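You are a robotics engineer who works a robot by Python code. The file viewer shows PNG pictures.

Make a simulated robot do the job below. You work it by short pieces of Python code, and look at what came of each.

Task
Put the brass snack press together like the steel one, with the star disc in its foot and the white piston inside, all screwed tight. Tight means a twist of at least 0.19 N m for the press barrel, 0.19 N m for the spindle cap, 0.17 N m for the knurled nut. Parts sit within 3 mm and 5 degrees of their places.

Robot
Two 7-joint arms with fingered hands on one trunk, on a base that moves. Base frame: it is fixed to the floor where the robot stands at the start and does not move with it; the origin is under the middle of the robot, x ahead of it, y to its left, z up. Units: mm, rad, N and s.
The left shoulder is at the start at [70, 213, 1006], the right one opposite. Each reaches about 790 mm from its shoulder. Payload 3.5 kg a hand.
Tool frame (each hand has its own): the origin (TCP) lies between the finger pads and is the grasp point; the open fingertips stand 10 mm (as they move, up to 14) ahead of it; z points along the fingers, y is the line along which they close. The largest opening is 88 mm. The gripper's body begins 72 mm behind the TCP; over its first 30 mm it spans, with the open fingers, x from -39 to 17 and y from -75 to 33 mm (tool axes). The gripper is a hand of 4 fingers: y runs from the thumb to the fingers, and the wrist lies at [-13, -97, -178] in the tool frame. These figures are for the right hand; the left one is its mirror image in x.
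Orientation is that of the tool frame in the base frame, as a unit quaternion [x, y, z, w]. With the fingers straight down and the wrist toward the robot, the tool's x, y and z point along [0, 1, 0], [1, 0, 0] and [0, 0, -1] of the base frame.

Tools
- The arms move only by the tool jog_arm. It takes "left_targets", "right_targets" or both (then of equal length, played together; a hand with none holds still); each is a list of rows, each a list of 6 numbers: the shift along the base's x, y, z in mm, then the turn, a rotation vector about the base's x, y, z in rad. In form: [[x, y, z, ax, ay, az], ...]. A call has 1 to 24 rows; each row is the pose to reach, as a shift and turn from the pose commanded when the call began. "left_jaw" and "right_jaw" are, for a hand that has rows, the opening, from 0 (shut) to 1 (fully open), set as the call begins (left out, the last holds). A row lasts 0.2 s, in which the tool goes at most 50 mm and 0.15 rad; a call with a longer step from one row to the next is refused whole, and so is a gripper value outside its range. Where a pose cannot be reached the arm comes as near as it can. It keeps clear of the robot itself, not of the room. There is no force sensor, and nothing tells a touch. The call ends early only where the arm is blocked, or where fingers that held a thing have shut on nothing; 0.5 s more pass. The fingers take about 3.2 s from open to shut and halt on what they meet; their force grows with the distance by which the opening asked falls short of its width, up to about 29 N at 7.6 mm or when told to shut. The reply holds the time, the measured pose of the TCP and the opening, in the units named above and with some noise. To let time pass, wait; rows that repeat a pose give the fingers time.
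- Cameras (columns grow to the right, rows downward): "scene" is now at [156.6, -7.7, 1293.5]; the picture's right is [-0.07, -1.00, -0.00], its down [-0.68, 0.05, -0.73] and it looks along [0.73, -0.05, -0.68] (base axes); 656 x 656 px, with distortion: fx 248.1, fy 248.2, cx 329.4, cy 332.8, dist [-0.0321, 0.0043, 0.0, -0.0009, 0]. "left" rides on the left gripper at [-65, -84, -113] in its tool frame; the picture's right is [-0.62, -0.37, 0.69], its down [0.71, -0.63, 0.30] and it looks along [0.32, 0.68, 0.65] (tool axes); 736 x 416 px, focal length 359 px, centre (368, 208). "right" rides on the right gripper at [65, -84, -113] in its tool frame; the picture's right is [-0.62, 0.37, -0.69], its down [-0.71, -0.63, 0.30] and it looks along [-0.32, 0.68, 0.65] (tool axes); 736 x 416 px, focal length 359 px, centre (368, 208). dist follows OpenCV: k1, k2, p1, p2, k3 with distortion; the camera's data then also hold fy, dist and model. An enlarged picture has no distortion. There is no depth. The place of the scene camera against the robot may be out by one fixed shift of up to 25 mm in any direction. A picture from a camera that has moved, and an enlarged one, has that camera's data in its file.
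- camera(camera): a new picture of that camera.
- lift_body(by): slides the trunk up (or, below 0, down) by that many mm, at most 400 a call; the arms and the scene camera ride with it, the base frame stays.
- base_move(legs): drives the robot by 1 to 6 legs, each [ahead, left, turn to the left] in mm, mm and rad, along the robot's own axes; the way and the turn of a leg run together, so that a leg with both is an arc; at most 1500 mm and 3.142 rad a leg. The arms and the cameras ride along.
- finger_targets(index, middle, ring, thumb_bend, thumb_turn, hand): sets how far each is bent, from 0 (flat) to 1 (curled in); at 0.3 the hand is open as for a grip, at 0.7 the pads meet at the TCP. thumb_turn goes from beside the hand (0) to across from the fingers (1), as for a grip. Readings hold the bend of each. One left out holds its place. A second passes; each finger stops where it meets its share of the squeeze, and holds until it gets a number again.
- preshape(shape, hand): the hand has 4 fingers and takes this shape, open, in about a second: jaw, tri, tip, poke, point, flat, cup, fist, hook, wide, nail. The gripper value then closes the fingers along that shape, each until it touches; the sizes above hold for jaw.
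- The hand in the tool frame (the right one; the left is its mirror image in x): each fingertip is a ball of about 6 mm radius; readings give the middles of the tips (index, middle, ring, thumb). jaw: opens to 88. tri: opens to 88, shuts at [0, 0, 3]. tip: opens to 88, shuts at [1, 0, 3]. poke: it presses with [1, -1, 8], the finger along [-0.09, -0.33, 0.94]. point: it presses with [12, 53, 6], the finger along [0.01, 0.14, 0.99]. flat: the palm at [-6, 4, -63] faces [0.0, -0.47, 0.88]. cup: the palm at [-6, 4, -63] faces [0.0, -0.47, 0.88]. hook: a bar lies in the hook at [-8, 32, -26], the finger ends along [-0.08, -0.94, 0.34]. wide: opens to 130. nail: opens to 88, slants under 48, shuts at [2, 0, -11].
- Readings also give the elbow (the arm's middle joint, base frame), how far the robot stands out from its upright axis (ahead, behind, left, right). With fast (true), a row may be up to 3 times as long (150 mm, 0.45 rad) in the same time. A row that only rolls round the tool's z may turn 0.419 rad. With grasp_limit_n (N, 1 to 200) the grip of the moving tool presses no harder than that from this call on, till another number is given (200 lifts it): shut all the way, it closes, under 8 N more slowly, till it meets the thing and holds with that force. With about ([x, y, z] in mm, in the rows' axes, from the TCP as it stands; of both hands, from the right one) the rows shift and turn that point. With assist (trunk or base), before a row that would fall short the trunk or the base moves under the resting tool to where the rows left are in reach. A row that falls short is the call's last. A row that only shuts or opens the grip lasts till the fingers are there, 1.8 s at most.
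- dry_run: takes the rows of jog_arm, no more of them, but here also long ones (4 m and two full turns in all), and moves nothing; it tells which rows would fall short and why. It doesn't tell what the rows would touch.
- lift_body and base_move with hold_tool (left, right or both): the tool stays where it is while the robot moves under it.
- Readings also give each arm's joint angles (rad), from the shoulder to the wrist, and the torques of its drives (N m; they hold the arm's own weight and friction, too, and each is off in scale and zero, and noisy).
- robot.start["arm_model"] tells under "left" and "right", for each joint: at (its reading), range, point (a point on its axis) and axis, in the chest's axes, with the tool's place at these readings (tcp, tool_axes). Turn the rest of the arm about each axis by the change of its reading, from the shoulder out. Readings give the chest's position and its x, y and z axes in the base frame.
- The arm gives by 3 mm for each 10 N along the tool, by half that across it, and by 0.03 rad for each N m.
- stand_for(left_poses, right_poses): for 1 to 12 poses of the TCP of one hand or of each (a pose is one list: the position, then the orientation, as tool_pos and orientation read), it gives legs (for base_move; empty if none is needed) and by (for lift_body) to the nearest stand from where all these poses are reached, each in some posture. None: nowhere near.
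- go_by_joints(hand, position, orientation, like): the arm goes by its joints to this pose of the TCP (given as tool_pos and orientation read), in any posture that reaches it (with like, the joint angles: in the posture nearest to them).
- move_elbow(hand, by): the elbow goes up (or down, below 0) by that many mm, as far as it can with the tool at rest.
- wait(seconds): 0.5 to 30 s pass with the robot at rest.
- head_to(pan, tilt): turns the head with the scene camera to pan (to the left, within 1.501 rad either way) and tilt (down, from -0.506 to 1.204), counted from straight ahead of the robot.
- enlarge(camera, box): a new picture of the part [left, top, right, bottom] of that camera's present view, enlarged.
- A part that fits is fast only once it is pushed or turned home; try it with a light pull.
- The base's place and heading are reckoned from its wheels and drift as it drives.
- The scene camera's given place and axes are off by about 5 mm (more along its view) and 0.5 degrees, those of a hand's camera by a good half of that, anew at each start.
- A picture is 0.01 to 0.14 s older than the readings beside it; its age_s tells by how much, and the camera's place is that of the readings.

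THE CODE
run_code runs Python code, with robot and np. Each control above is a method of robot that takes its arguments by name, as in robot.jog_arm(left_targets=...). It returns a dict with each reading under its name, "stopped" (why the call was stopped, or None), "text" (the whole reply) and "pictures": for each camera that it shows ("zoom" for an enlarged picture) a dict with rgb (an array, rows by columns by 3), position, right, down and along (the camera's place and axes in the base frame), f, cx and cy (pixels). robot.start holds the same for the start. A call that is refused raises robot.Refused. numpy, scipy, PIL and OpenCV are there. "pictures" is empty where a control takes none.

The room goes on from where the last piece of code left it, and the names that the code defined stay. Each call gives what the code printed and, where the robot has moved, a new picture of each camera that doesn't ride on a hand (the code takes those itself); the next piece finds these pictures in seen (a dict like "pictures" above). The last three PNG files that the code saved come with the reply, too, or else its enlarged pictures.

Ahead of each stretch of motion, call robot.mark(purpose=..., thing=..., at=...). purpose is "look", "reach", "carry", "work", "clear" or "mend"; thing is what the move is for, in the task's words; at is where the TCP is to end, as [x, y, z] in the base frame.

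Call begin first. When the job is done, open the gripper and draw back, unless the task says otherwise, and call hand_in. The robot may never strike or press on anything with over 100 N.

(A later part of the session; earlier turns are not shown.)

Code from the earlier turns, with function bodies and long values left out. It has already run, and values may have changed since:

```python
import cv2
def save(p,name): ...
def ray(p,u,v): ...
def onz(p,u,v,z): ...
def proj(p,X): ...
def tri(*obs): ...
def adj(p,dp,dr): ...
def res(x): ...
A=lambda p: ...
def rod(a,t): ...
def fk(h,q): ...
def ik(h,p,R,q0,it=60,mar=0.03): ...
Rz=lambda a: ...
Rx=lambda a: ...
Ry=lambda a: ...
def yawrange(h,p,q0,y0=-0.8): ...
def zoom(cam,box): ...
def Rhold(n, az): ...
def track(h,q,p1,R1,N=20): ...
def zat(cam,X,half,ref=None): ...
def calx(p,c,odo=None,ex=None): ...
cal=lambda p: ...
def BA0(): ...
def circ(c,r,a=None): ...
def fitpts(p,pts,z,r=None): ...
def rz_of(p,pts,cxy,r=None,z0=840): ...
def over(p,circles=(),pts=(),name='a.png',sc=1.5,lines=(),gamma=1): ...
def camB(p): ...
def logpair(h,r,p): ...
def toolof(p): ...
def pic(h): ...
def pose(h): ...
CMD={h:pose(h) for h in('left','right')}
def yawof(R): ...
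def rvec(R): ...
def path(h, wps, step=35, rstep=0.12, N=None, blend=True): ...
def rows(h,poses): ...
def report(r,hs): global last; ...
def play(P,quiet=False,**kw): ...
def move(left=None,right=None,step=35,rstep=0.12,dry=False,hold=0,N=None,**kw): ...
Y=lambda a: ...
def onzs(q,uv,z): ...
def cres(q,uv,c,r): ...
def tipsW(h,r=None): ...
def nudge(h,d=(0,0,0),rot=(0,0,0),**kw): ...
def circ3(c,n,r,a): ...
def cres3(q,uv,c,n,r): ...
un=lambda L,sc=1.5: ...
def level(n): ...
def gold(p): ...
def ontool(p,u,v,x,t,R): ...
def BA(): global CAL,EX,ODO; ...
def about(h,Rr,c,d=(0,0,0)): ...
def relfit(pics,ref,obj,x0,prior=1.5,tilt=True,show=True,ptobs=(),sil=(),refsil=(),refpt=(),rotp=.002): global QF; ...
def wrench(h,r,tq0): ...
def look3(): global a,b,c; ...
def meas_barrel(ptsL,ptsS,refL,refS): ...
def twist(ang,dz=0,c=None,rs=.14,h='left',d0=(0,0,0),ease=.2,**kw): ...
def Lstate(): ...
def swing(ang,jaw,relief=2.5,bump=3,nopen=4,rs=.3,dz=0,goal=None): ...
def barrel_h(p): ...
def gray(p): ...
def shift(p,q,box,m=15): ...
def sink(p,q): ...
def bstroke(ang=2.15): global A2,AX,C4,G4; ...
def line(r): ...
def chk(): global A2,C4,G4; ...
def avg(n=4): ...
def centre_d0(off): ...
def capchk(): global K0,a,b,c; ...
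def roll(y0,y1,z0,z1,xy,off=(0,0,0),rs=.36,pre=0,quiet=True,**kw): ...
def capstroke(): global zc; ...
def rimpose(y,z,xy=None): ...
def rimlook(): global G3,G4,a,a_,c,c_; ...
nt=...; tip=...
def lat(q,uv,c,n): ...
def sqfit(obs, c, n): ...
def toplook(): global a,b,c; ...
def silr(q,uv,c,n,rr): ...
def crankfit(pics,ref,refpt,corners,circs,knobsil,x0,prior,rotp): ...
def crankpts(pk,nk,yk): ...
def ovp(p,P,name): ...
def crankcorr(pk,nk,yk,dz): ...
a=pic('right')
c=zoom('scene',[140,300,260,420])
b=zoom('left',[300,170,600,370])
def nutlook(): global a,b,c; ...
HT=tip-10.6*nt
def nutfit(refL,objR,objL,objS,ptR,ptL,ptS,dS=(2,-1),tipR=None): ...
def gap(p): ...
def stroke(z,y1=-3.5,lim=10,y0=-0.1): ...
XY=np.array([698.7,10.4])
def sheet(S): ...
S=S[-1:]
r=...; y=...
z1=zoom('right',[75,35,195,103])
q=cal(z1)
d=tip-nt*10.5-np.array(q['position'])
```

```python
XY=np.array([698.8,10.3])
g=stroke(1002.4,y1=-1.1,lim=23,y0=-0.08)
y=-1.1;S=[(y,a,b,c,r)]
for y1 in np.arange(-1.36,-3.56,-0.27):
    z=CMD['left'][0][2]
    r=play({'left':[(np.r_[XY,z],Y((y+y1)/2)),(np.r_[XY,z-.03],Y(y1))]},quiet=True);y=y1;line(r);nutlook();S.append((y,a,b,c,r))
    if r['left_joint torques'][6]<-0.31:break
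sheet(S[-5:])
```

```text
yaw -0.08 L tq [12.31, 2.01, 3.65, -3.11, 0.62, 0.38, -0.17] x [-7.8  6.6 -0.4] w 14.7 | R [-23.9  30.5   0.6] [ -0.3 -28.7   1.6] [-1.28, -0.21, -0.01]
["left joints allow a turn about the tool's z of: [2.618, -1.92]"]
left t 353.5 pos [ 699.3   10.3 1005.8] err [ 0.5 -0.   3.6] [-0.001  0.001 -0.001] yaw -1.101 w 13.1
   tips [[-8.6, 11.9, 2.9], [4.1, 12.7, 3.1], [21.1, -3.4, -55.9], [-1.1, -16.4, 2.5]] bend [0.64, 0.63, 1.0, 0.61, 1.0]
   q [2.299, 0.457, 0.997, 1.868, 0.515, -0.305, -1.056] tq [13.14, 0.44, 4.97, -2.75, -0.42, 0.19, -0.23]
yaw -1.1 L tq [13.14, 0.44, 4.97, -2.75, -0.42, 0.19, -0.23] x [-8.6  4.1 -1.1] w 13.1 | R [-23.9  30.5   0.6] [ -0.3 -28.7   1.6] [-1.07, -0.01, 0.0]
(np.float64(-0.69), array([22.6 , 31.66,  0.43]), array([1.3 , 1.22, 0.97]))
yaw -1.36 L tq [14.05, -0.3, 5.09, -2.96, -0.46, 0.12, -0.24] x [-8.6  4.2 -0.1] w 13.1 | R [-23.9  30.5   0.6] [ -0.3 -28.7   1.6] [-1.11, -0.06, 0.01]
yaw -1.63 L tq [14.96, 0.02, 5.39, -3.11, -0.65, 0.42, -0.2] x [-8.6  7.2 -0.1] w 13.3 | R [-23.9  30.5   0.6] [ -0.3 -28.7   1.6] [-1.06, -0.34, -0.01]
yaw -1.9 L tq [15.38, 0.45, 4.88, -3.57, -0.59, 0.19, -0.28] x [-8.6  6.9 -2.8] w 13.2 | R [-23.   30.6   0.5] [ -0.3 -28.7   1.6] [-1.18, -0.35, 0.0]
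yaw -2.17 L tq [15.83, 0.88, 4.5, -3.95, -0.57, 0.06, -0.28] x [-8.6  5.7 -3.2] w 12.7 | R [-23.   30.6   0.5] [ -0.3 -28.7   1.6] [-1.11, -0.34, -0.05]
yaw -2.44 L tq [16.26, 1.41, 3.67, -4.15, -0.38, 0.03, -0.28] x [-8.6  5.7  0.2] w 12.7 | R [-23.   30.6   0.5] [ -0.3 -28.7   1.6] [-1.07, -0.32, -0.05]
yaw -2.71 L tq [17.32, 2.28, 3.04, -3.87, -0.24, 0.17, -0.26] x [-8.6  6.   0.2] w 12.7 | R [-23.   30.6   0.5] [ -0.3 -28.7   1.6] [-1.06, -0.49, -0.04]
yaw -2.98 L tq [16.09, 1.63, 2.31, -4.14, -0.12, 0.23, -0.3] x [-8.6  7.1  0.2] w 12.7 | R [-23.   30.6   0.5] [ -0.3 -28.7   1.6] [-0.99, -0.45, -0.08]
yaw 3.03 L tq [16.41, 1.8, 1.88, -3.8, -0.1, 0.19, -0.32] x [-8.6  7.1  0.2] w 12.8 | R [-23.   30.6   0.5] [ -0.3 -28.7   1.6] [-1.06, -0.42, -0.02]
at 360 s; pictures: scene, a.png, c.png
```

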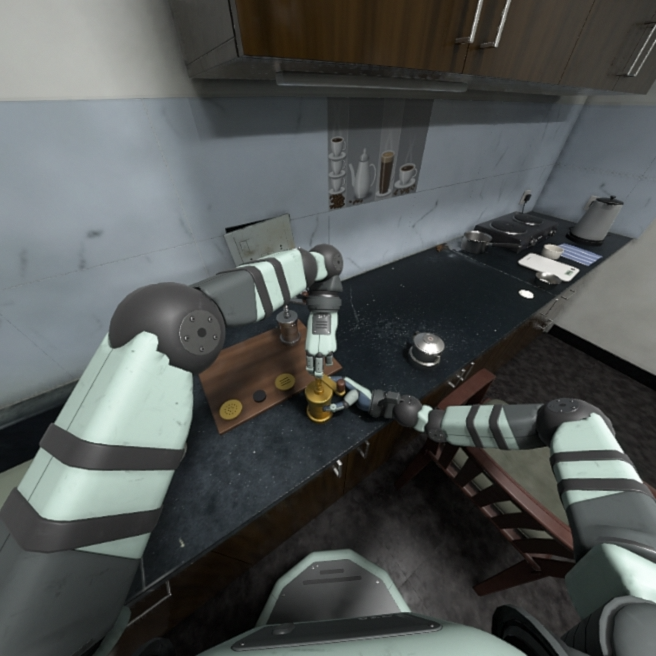

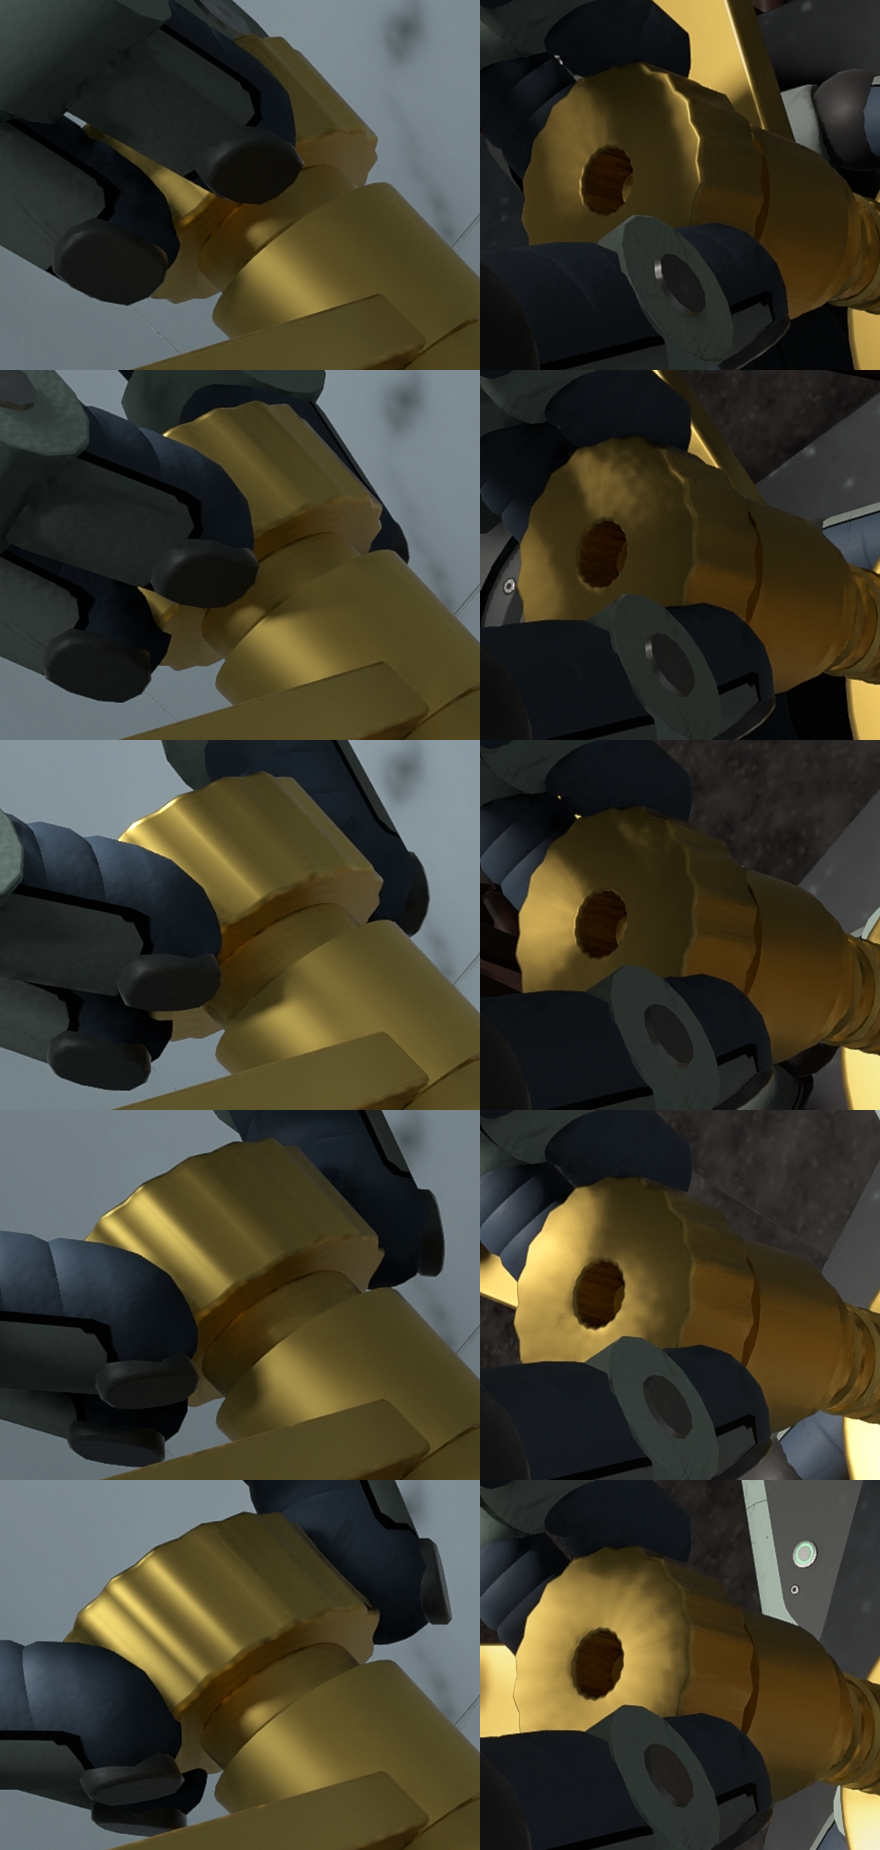

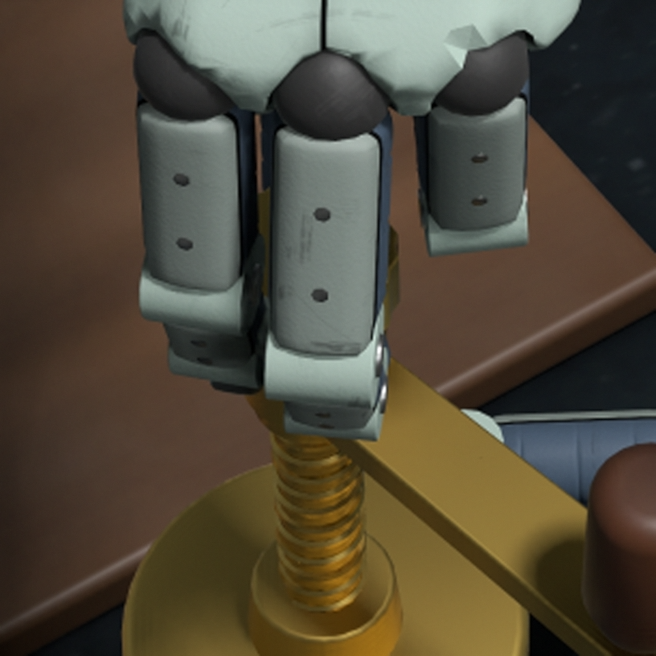

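```python
S=S[-1:]
for y1 in (-3.39,-3.53):
    z=CMD['left'][0][2]
    r=play({'left':[(np.r_[XY,z],Y(y1))]},quiet=False);y=y1;line(r);nutlook();S.append((y,a,b,c,r))
sheet(S[-5:]);print(gap(a))
```

```text
["left joints allow a turn about the tool's z of: [0.349, -4.189]"]
left t 360.9 pos [ 699.3   10.8 1004.9] err [0.5 0.5 2.9] [0.005 0.005 0.004] yaw 2.897 w 12.8
   tips [[-8.6, 11.9, 2.9], [7.1, 13.6, 3.9], [21.1, -3.4, -55.9], [0.2, -15.1, 1.8]] bend [0.64, 0.63, 1.0, 0.61, 1.0]
   q [2.131, -0.244, 0.443, 0.899, -0.288, -1.88, -2.559] tq [16.42, 2.59, 1.47, -4.1, -0.04, 0.08, -0.32]
yaw 2.89 L tq [16.42, 2.59, 1.47, -4.1, -0.04, 0.08, -0.32] x [-8.6  7.1  0.2] w 12.8 | R [-23.   30.6   0.5] [ -0.3 -28.7   1.6] [-1.19, -0.2, -0.03]
["left joints allow a turn about the tool's z of: [0.175, -4.363]"]
left t 361.5 pos [ 699.4   11.1 1004. ] err [0.6 0.8 2. ] [ 0.007  0.008 -0.   ] yaw 2.753 w 12.8
   tips [[-8.6, 11.9, 2.9], [7.1, 13.6, 3.9], [21.1, -3.4, -55.9], [0.2, -15.1, 1.8]] bend [0.64, 0.63, 1.0, 0.61, 1.0]
   q [2.124, -0.283, 0.407, 0.866, -0.372, -1.923, -2.618] tq [16.79, 3.22, 1.36, -4.2, 0.0, 0.04, -0.26]
yaw 2.75 L tq [16.79, 3.22, 1.36, -4.2, 0.0, 0.04, -0.26] x [-8.6  7.1  0.2] w 12.8 | R [-23.   30.6   0.5] [ -0.3 -28.7   1.6] [-0.96, -0.22, -0.07]
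(np.float64(-1.09), array([45.  , 15.99,  0.6 ]), array([ 9.92, -8.18,  0.96]))
at 361 s; pictures: scene, a.png, c.png
```

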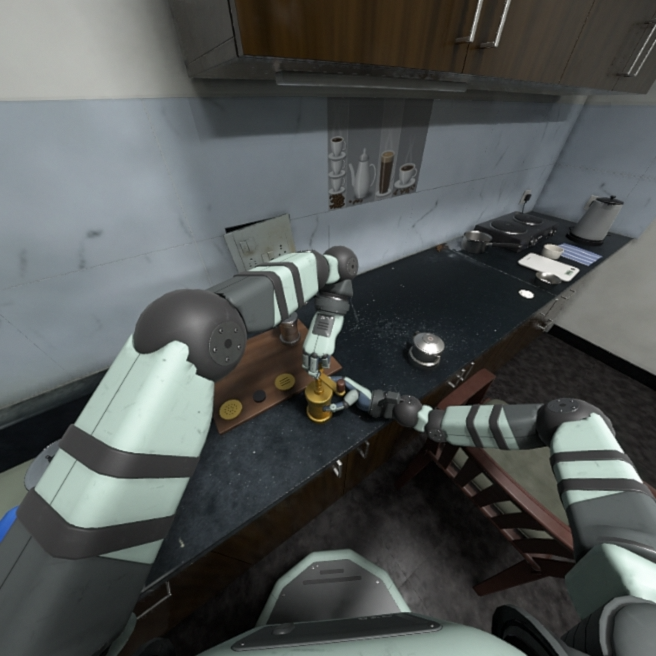

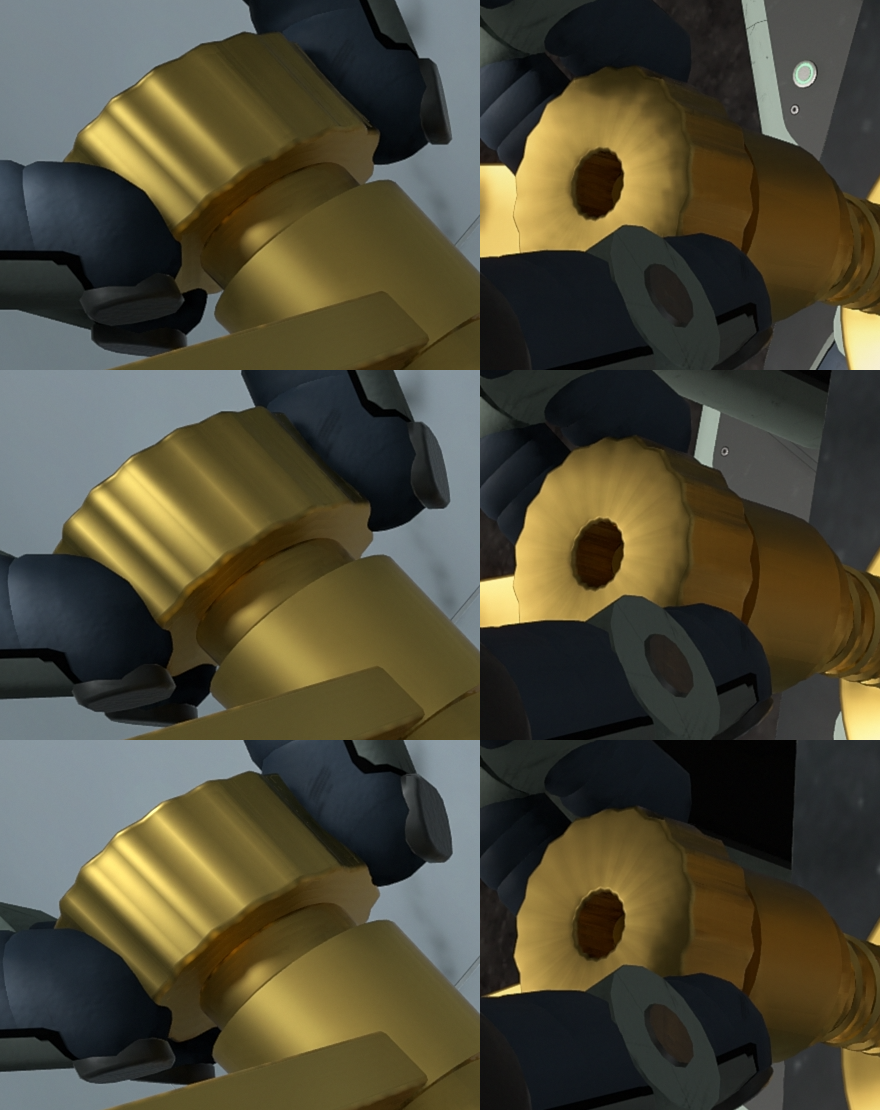

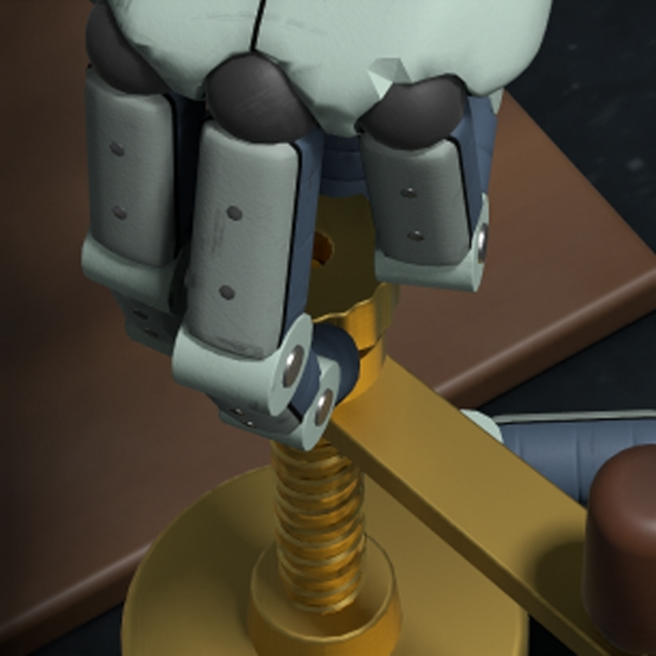

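```python
nudge('left',left_jaw=0.37,quiet=True)
XY=np.array([698.9,9.9])
r=roll(-3.53,-0.3,1002.0,1002.0,XY,quiet=False);line(r)
nutlook();print(gap(a));a10,b10,c10=a,b,c
z2=zoom('right',[75,35,195,103]);save(z2,'b.png')
```

```text
["left joints allow a turn about the tool's z of: [3.316, -1.047]"]
left t 366.4 pos [ 699.3    9.  1003.7] err [ 0.4 -0.9  1.7] [-0.002 -0.002 -0.001] yaw -0.301 w 33.9
   tips [[-7.5, 23.0, 2.5], [7.1, 21.9, 3.2], [21.3, -6.4, -46.4], [0.3, -23.1, 2.3]] bend [0.55, 0.55, 0.95, 0.54, 1.0]
   q [2.41, 0.243, 1.045, 1.988, 0.878, 0.016, -0.122] tq [11.52, 1.05, 3.8, -2.82, 0.09, 0.31, -0.2]
yaw -0.3 L tq [11.52, 1.05, 3.8, -2.82, 0.09, 0.31, -0.2] x [-7.5  7.1  0.3] w 33.9 | R [-23.8  30.1  -0.7] [ -0.3 -28.7   1.6] [-1.25, -0.21, -0.02]
(np.float64(-1.37), array([38.13, 29.01,  0.6 ]), array([1.04, 1.85, 0.97]))
at 366 s; pictures: scene, a.png, c.png, b.png
```

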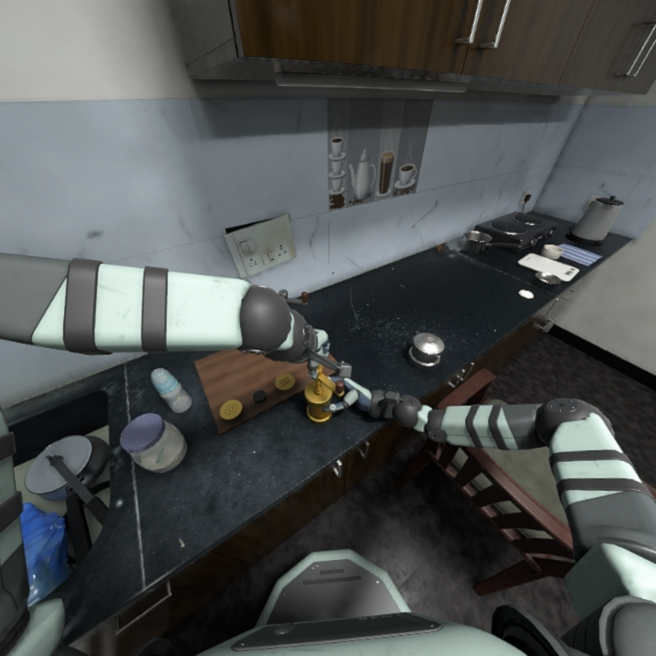

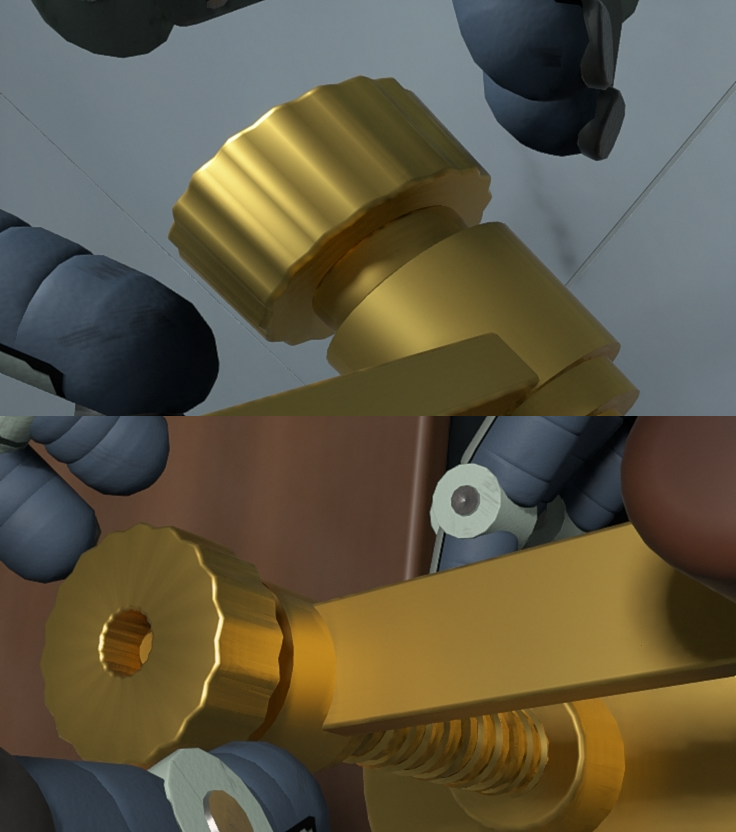

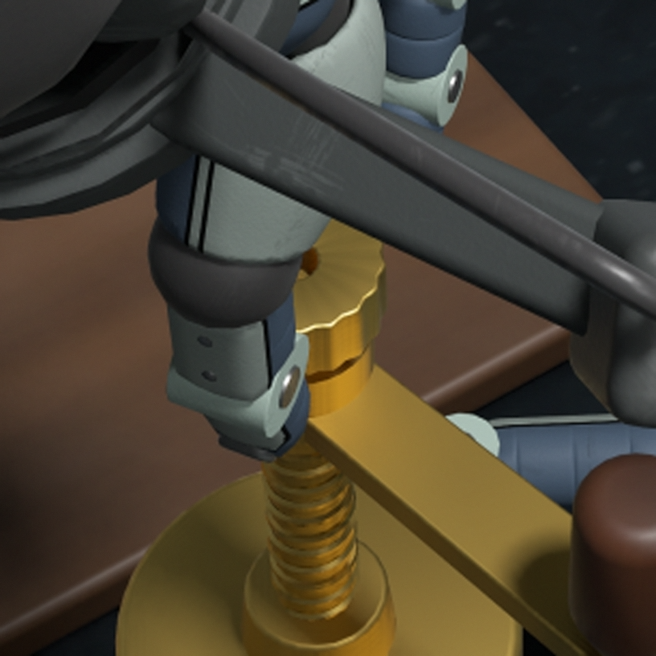

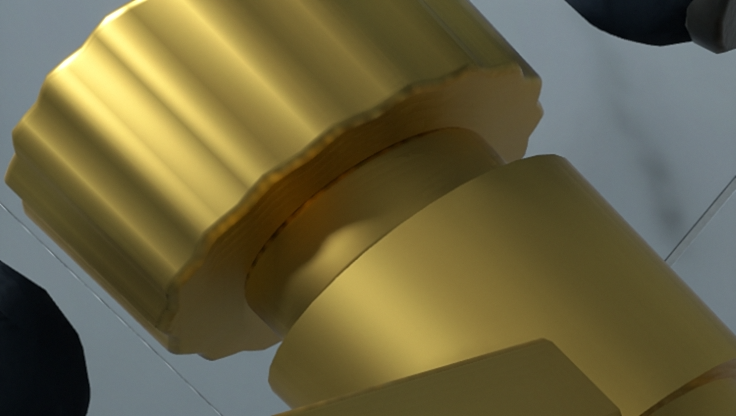

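```python
r=nudge('left',left_jaw=0,grasp_limit_n=23,quiet=True);line(r)
nutlook();y=-0.3;S=[(y,a,b,c,r)]
for y1 in (-0.44,-0.58,-0.72,-0.86):
    z=CMD['left'][0][2]
    r=play({'left':[(np.r_[XY,z+0.15],Y(y1))]},quiet=True);y=y1;line(r);nutlook();S.append((y,a,b,c,r))
    if r['left_joint torques'][6]<-0.42:break
sheet(S)
```

```text
yaw -0.3 L tq [11.89, 1.37, 3.75, -2.72, 0.45, 0.41, -0.15] x [-8.3  7.1  0.4] w 17.6 | R [-23.8  30.1  -0.7] [ -0.3 -28.7   1.6] [-1.2, -0.14, -0.01]
yaw -0.44 L tq [12.28, 1.73, 4.33, -2.83, 0.04, 0.39, -0.16] x [-8.3  7.1 -0.5] w 16.7 | R [-23.8  30.1  -0.7] [ -0.3 -28.7   1.6] [-1.17, -0.11, -0.04]
yaw -0.58 L tq [12.29, 0.95, 4.36, -2.0, -0.05, 0.14, -0.23] x [-8.3  7.1 -0.5] w 16.5 | R [-23.6  30.2  -0.2] [ -0.3 -28.7   1.6] [-1.07, -0.01, -0.08]
yaw -0.72 L tq [13.15, 0.79, 4.61, -2.49, -0.18, 0.4, -0.23] x [-7.8  7.1 -0.5] w 16.5 | R [-23.6  30.2  -0.2] [ -0.3 -28.7   1.6] [-1.12, -0.17, -0.04]
yaw -0.86 L tq [12.96, 0.98, 4.68, -3.38, -0.23, 0.42, -0.25] x [-7.8  7.1 -0.5] w 16.5 | R [-23.6  30.2  -0.2] [ -0.3 -28.7   1.6] [-1.03, -0.15, -0.06]
at 371 s; pictures: scene, a.png, c.png
```

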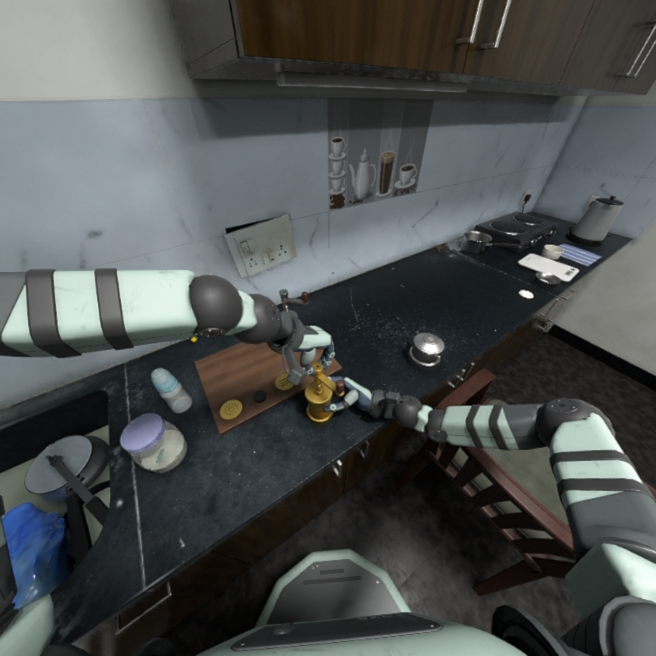

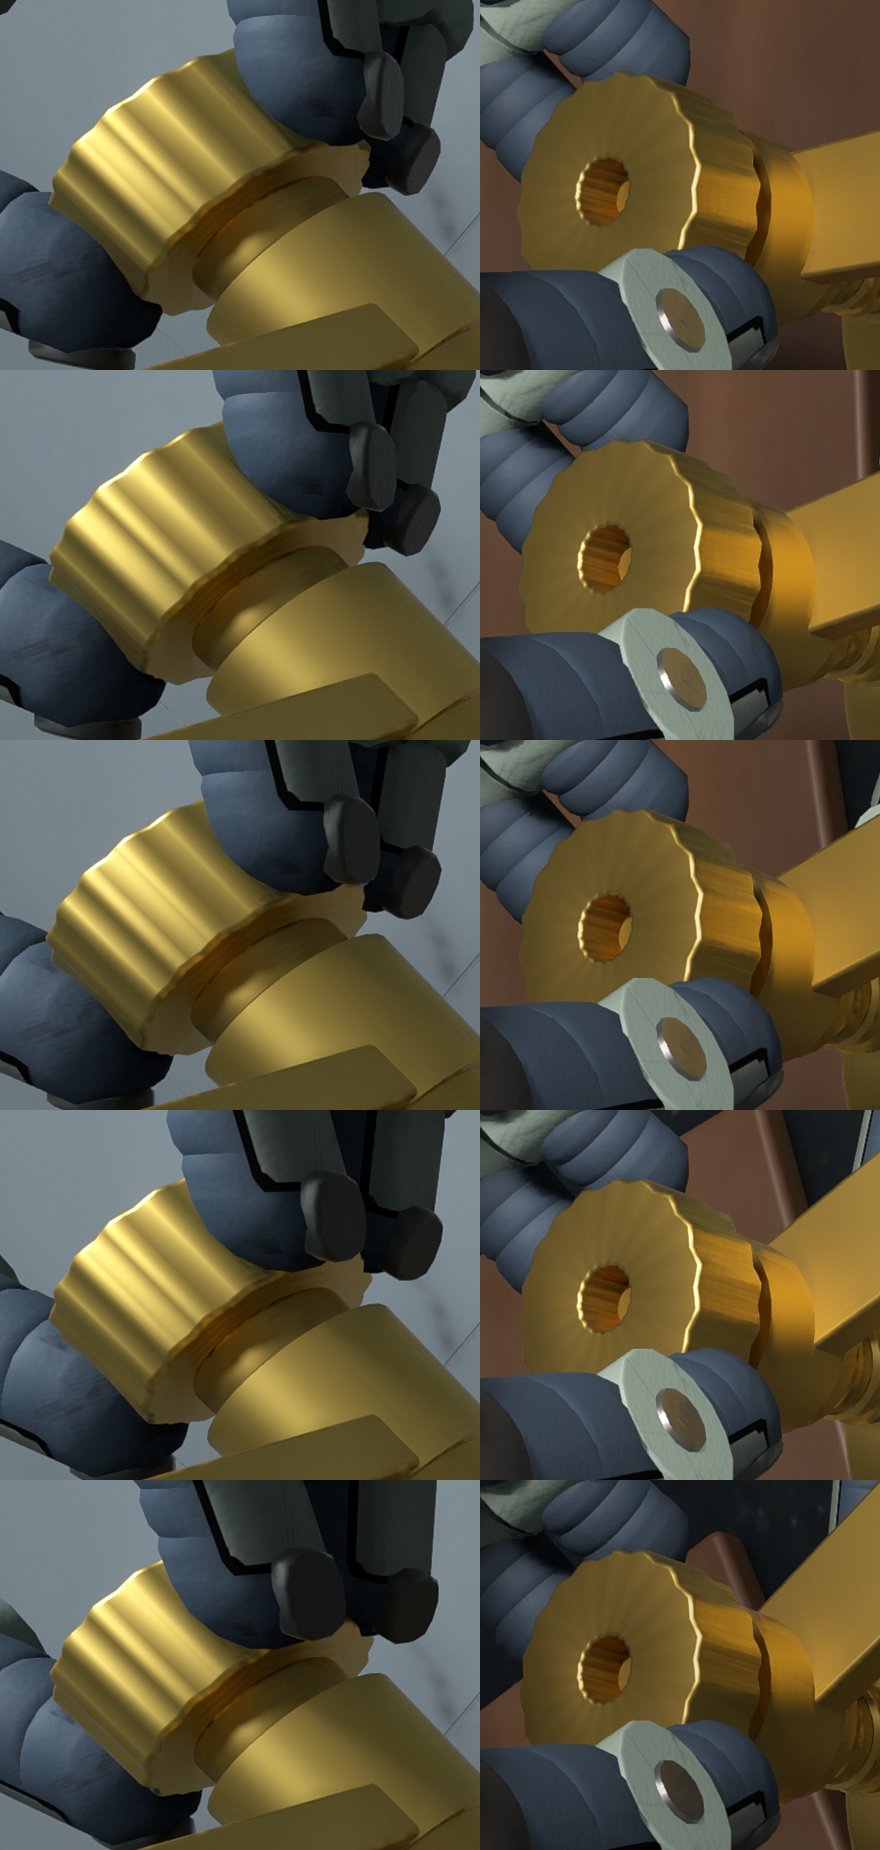

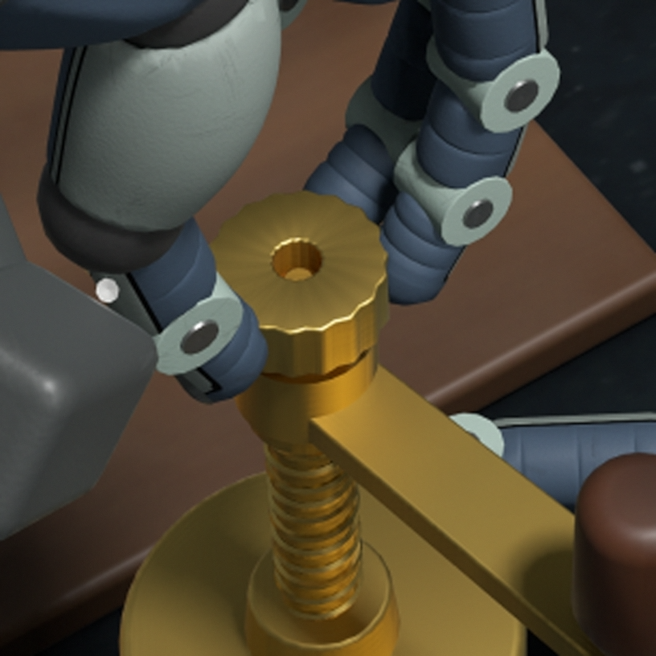

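```python
S=S[-1:]
for y1 in (-1.12,-1.38,-1.64,-1.90):
    z=CMD['left'][0][2]
    r=play({'left':[(np.r_[XY,z],Y((y+y1)/2)),(np.r_[XY,z],Y(y1))]},quiet=True);y=y1;line(r);nutlook();S.append((y,a,b,c,r))
    if r['left_joint torques'][6]<-0.38:break
sheet(S)
```

```text
yaw -1.12 L tq [13.51, 0.05, 5.09, -2.92, -0.27, 0.44, -0.19] x [-7.9  6.   0.6] w 15.0 | R [-23.6  30.2  -0.2] [ -0.3 -28.7   1.6] [-1.04, -0.16, -0.1]
yaw -1.38 L tq [14.25, -0.12, 5.05, -3.24, -0.31, 0.31, -0.17] x [-7.9  3.9  0.4] w 14.3 | R [-23.6  30.2  -0.2] [ -0.3 -28.7   1.6] [-1.07, -0.26, -0.06]
yaw -1.64 L tq [15.48, 0.84, 5.2, -3.15, -0.53, 0.44, -0.2] x [-7.9  5.3  0.4] w 14.4 | R [-23.6  30.2  -0.2] [ -0.3 -28.7   1.6] [-1.07, -0.49, -0.05]
yaw -1.9 L tq [15.53, 0.72, 4.83, -3.44, -0.29, 0.16, -0.17] x [-7.9  3.1 -1.2] w 14.2 | R [-23.6  30.2  -0.2] [ -0.3 -28.7   1.6] [-0.99, -0.41, -0.08]
at 374 s; pictures: scene, a.png, c.png
```

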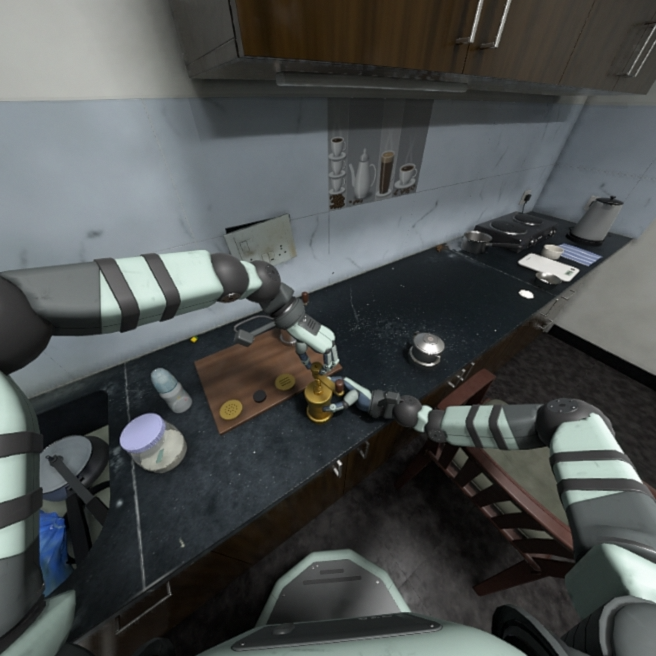

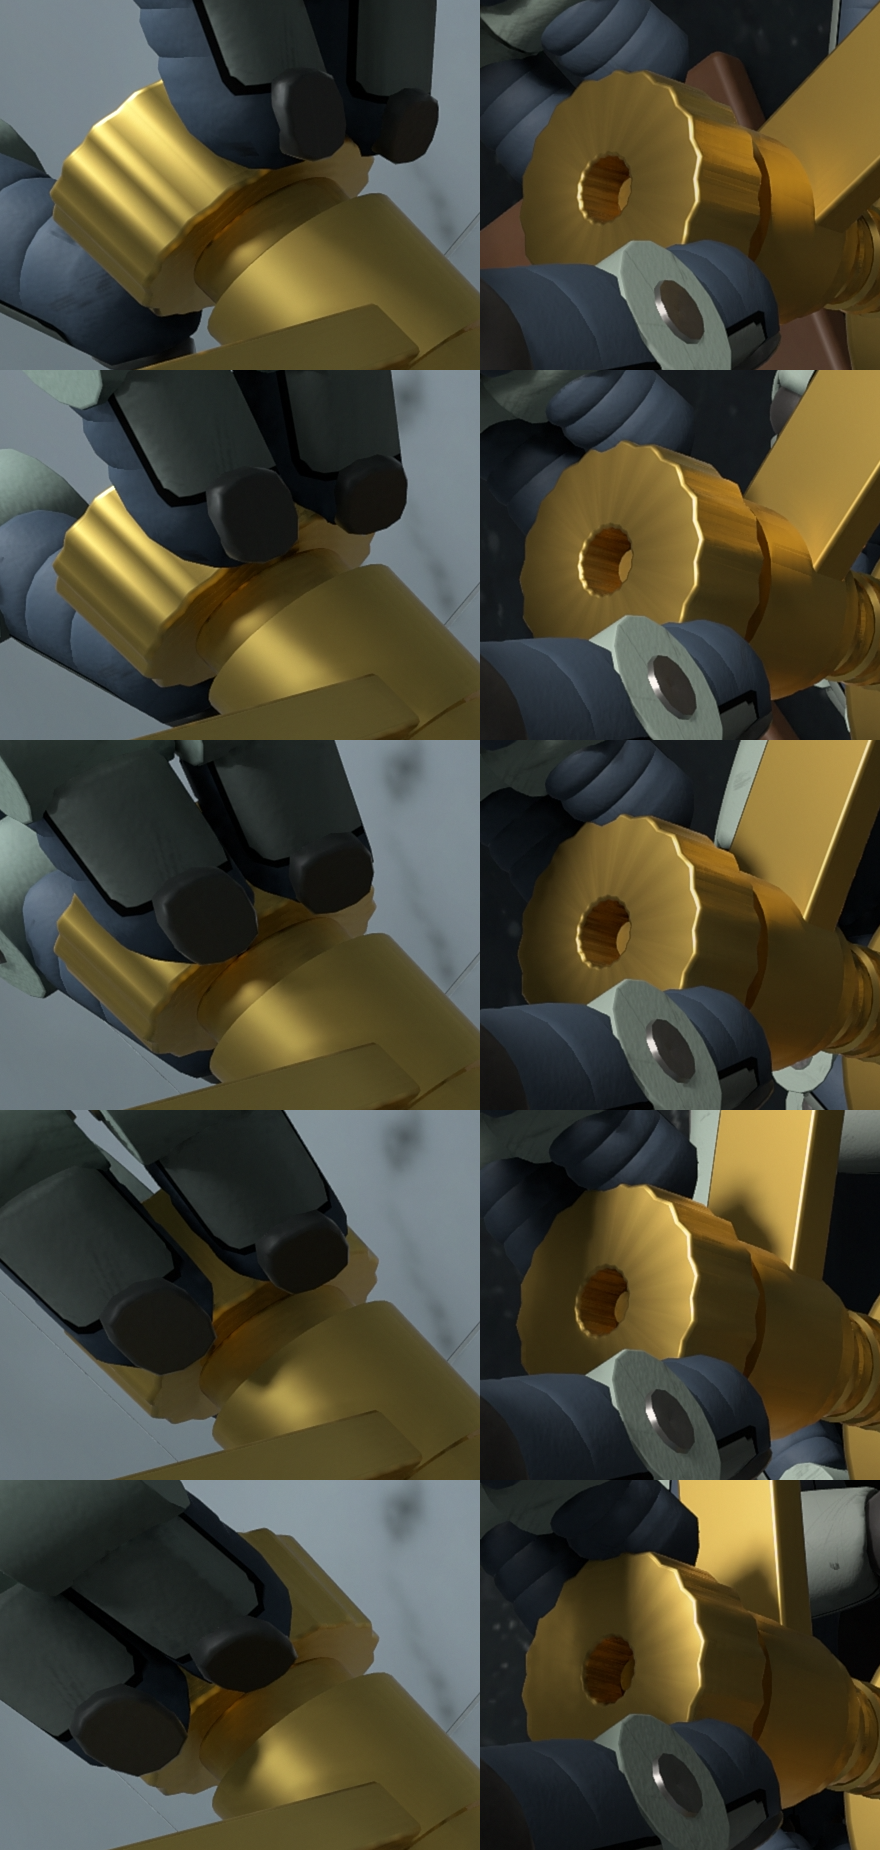

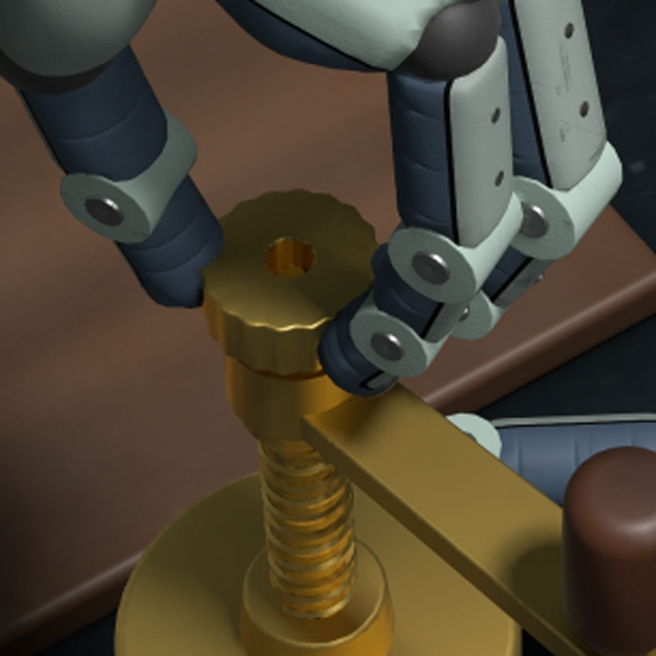

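```python
S=S[-1:]
for y1 in (-2.16,-2.42,-2.68,-2.94):
    z=CMD['left'][0][2]
    r=play({'left':[(np.r_[XY,z],Y((y+y1)/2)),(np.r_[XY,z],Y(y1))]},quiet=True);y=y1;line(r);nutlook();S.append((y,a,b,c,r))
    if r['left_joint torques'][6]<-0.33:break
sheet(S)
```

```text
yaw -2.16 L tq [15.85, 0.83, 4.43, -4.26, -0.59, 0.35, -0.27] x [-6.9 11.6 -0.8] w 15.8 | R [-23.6  30.2  -0.2] [ -0.3 -28.7   1.6] [-0.82, -0.78, -0.03]
yaw -2.42 L tq [16.38, 0.8, 4.28, -3.84, -0.57, 0.1, -0.29] x [-7.2 12.  -3.3] w 15.8 | R [-23.6  30.2  -0.2] [ -0.3 -28.7   1.6] [-0.72, -0.42, -0.15]
yaw -2.68 L tq [16.53, 1.18, 3.72, -4.32, -0.46, 0.11, -0.31] x [-8.2  8.9  0.6] w 14.7 | R [-23.6  30.2  -0.2] [ -0.3 -28.7   1.6] [-0.53, -0.4, -0.1]
yaw -2.94 L tq [16.87, 1.37, 3.43, -3.99, -0.32, 0.26, -0.33] x [-7.7  7.1  4.2] w 14.1 | R [-23.6  30.2  -0.2] [ -0.2 -29.6   1.7] [-0.4, -0.38, -0.07]
at 377 s; pictures: scene, a.png, c.png
```

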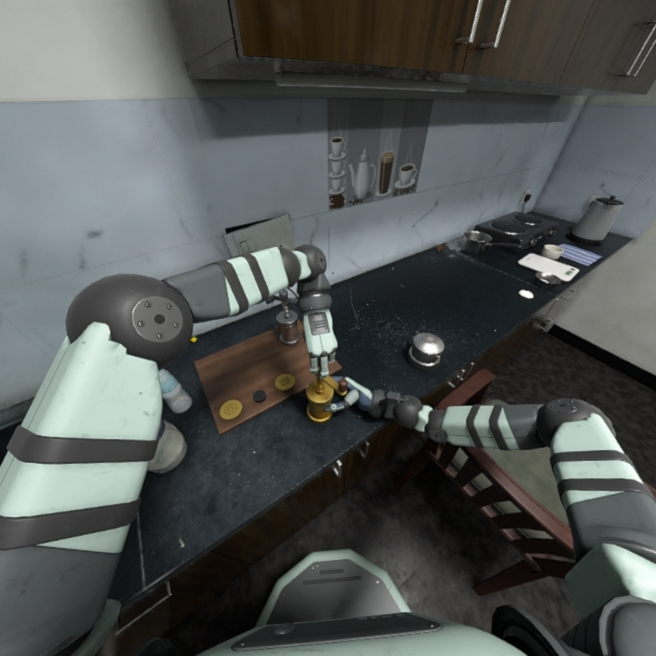

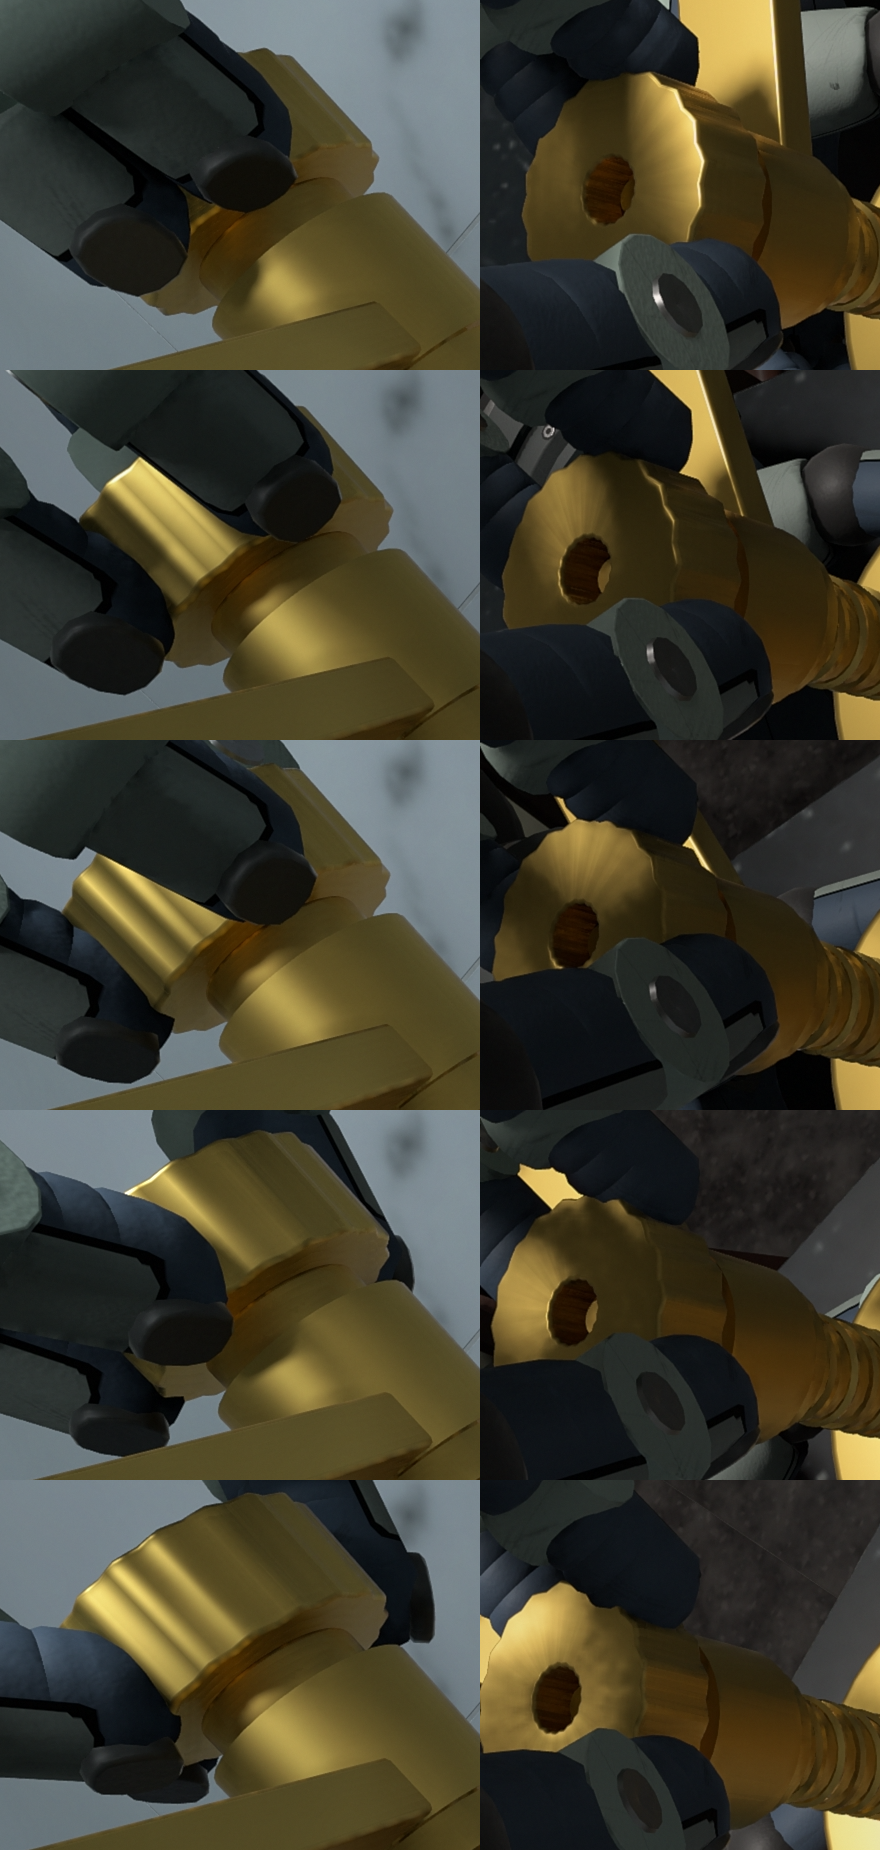

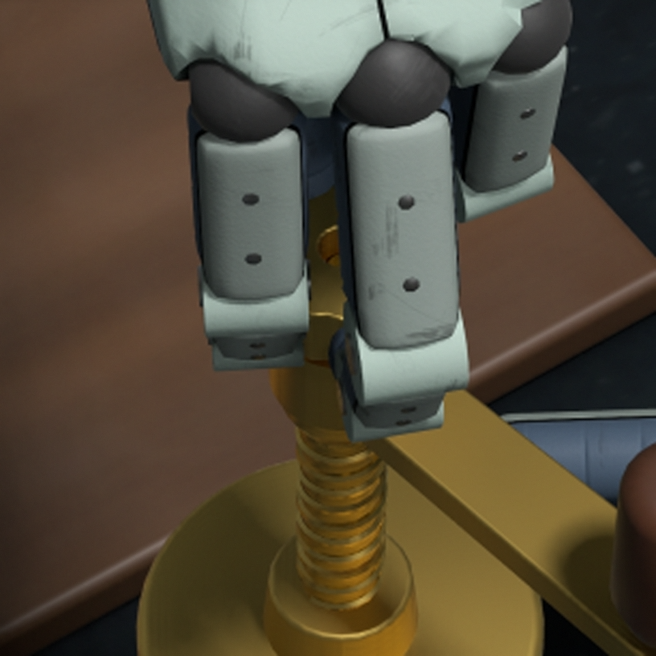

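```python
r=robot.camera(camera='left');print([k for k in r if 'left' in k])
def tq(n=20):
    Rr=[robot.camera(camera='left') for i in range(n)]
    L=np.array([r['left_joint torques'] for r in Rr]);R_=np.array([r['right_joint torques'] for r in Rr])
    return L.mean(0),R_.mean(0),L.std(0),Rr[-1]
if 'left_joint torques' in r:
    T1=tq();print(T1[:3])
save(np.vstack([np.hstack([s[3]['rgb'][150:470,170:490] for s in S[:3]]),np.hstack([s[3]['rgb'][150:470,170:490] for s in S[2:5]])]),'a.png')
```

```text
[]
at 377 s; pictures: a.png
```

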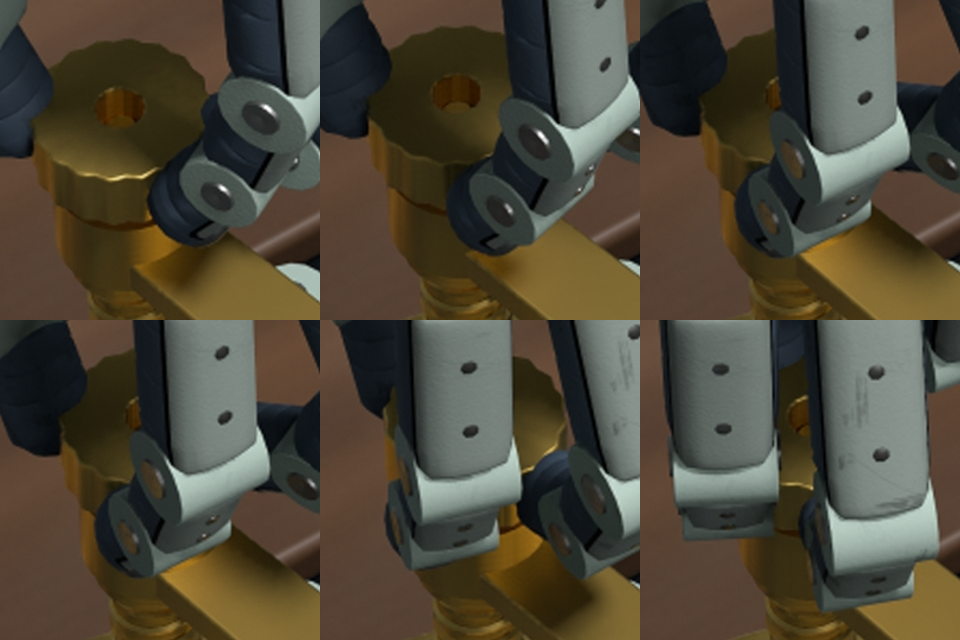

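```python
def al(p,ref=None):
    s=shift(a10,p,(470,205,640,400),25)
    M=np.float32([[1,0,-s[0]],[0,1,-s[1]]]);im=cv2.warpAffine(p['rgb'],M,(736,416),flags=cv2.INTER_CUBIC)
    M=cv2.getRotationMatrix2D((340,215),-41,2.2);M[:,2]+=np.array([420,230])-np.array([340,215])
    return cv2.warpAffine(im,M,(840,400),flags=cv2.INTER_CUBIC),s
ims=[al(s[1]) for s in S];print([i[1] for i in ims])
im=np.vstack([i[0] for i in ims]).copy()
for x in range(120,800,100):im[::6,x]=(255,0,0)
save(im,'a.png')
```

```text
[array([ 2.96, -0.05,  0.93]), array([ 14.84, -13.5 ,   0.93]), array([ 15.56, -16.9 ,   0.93]), array([25.  , -5.92,  0.84]), array([ 23.21, -12.29,   0.86])]
at 377 s; pictures: a.png
```

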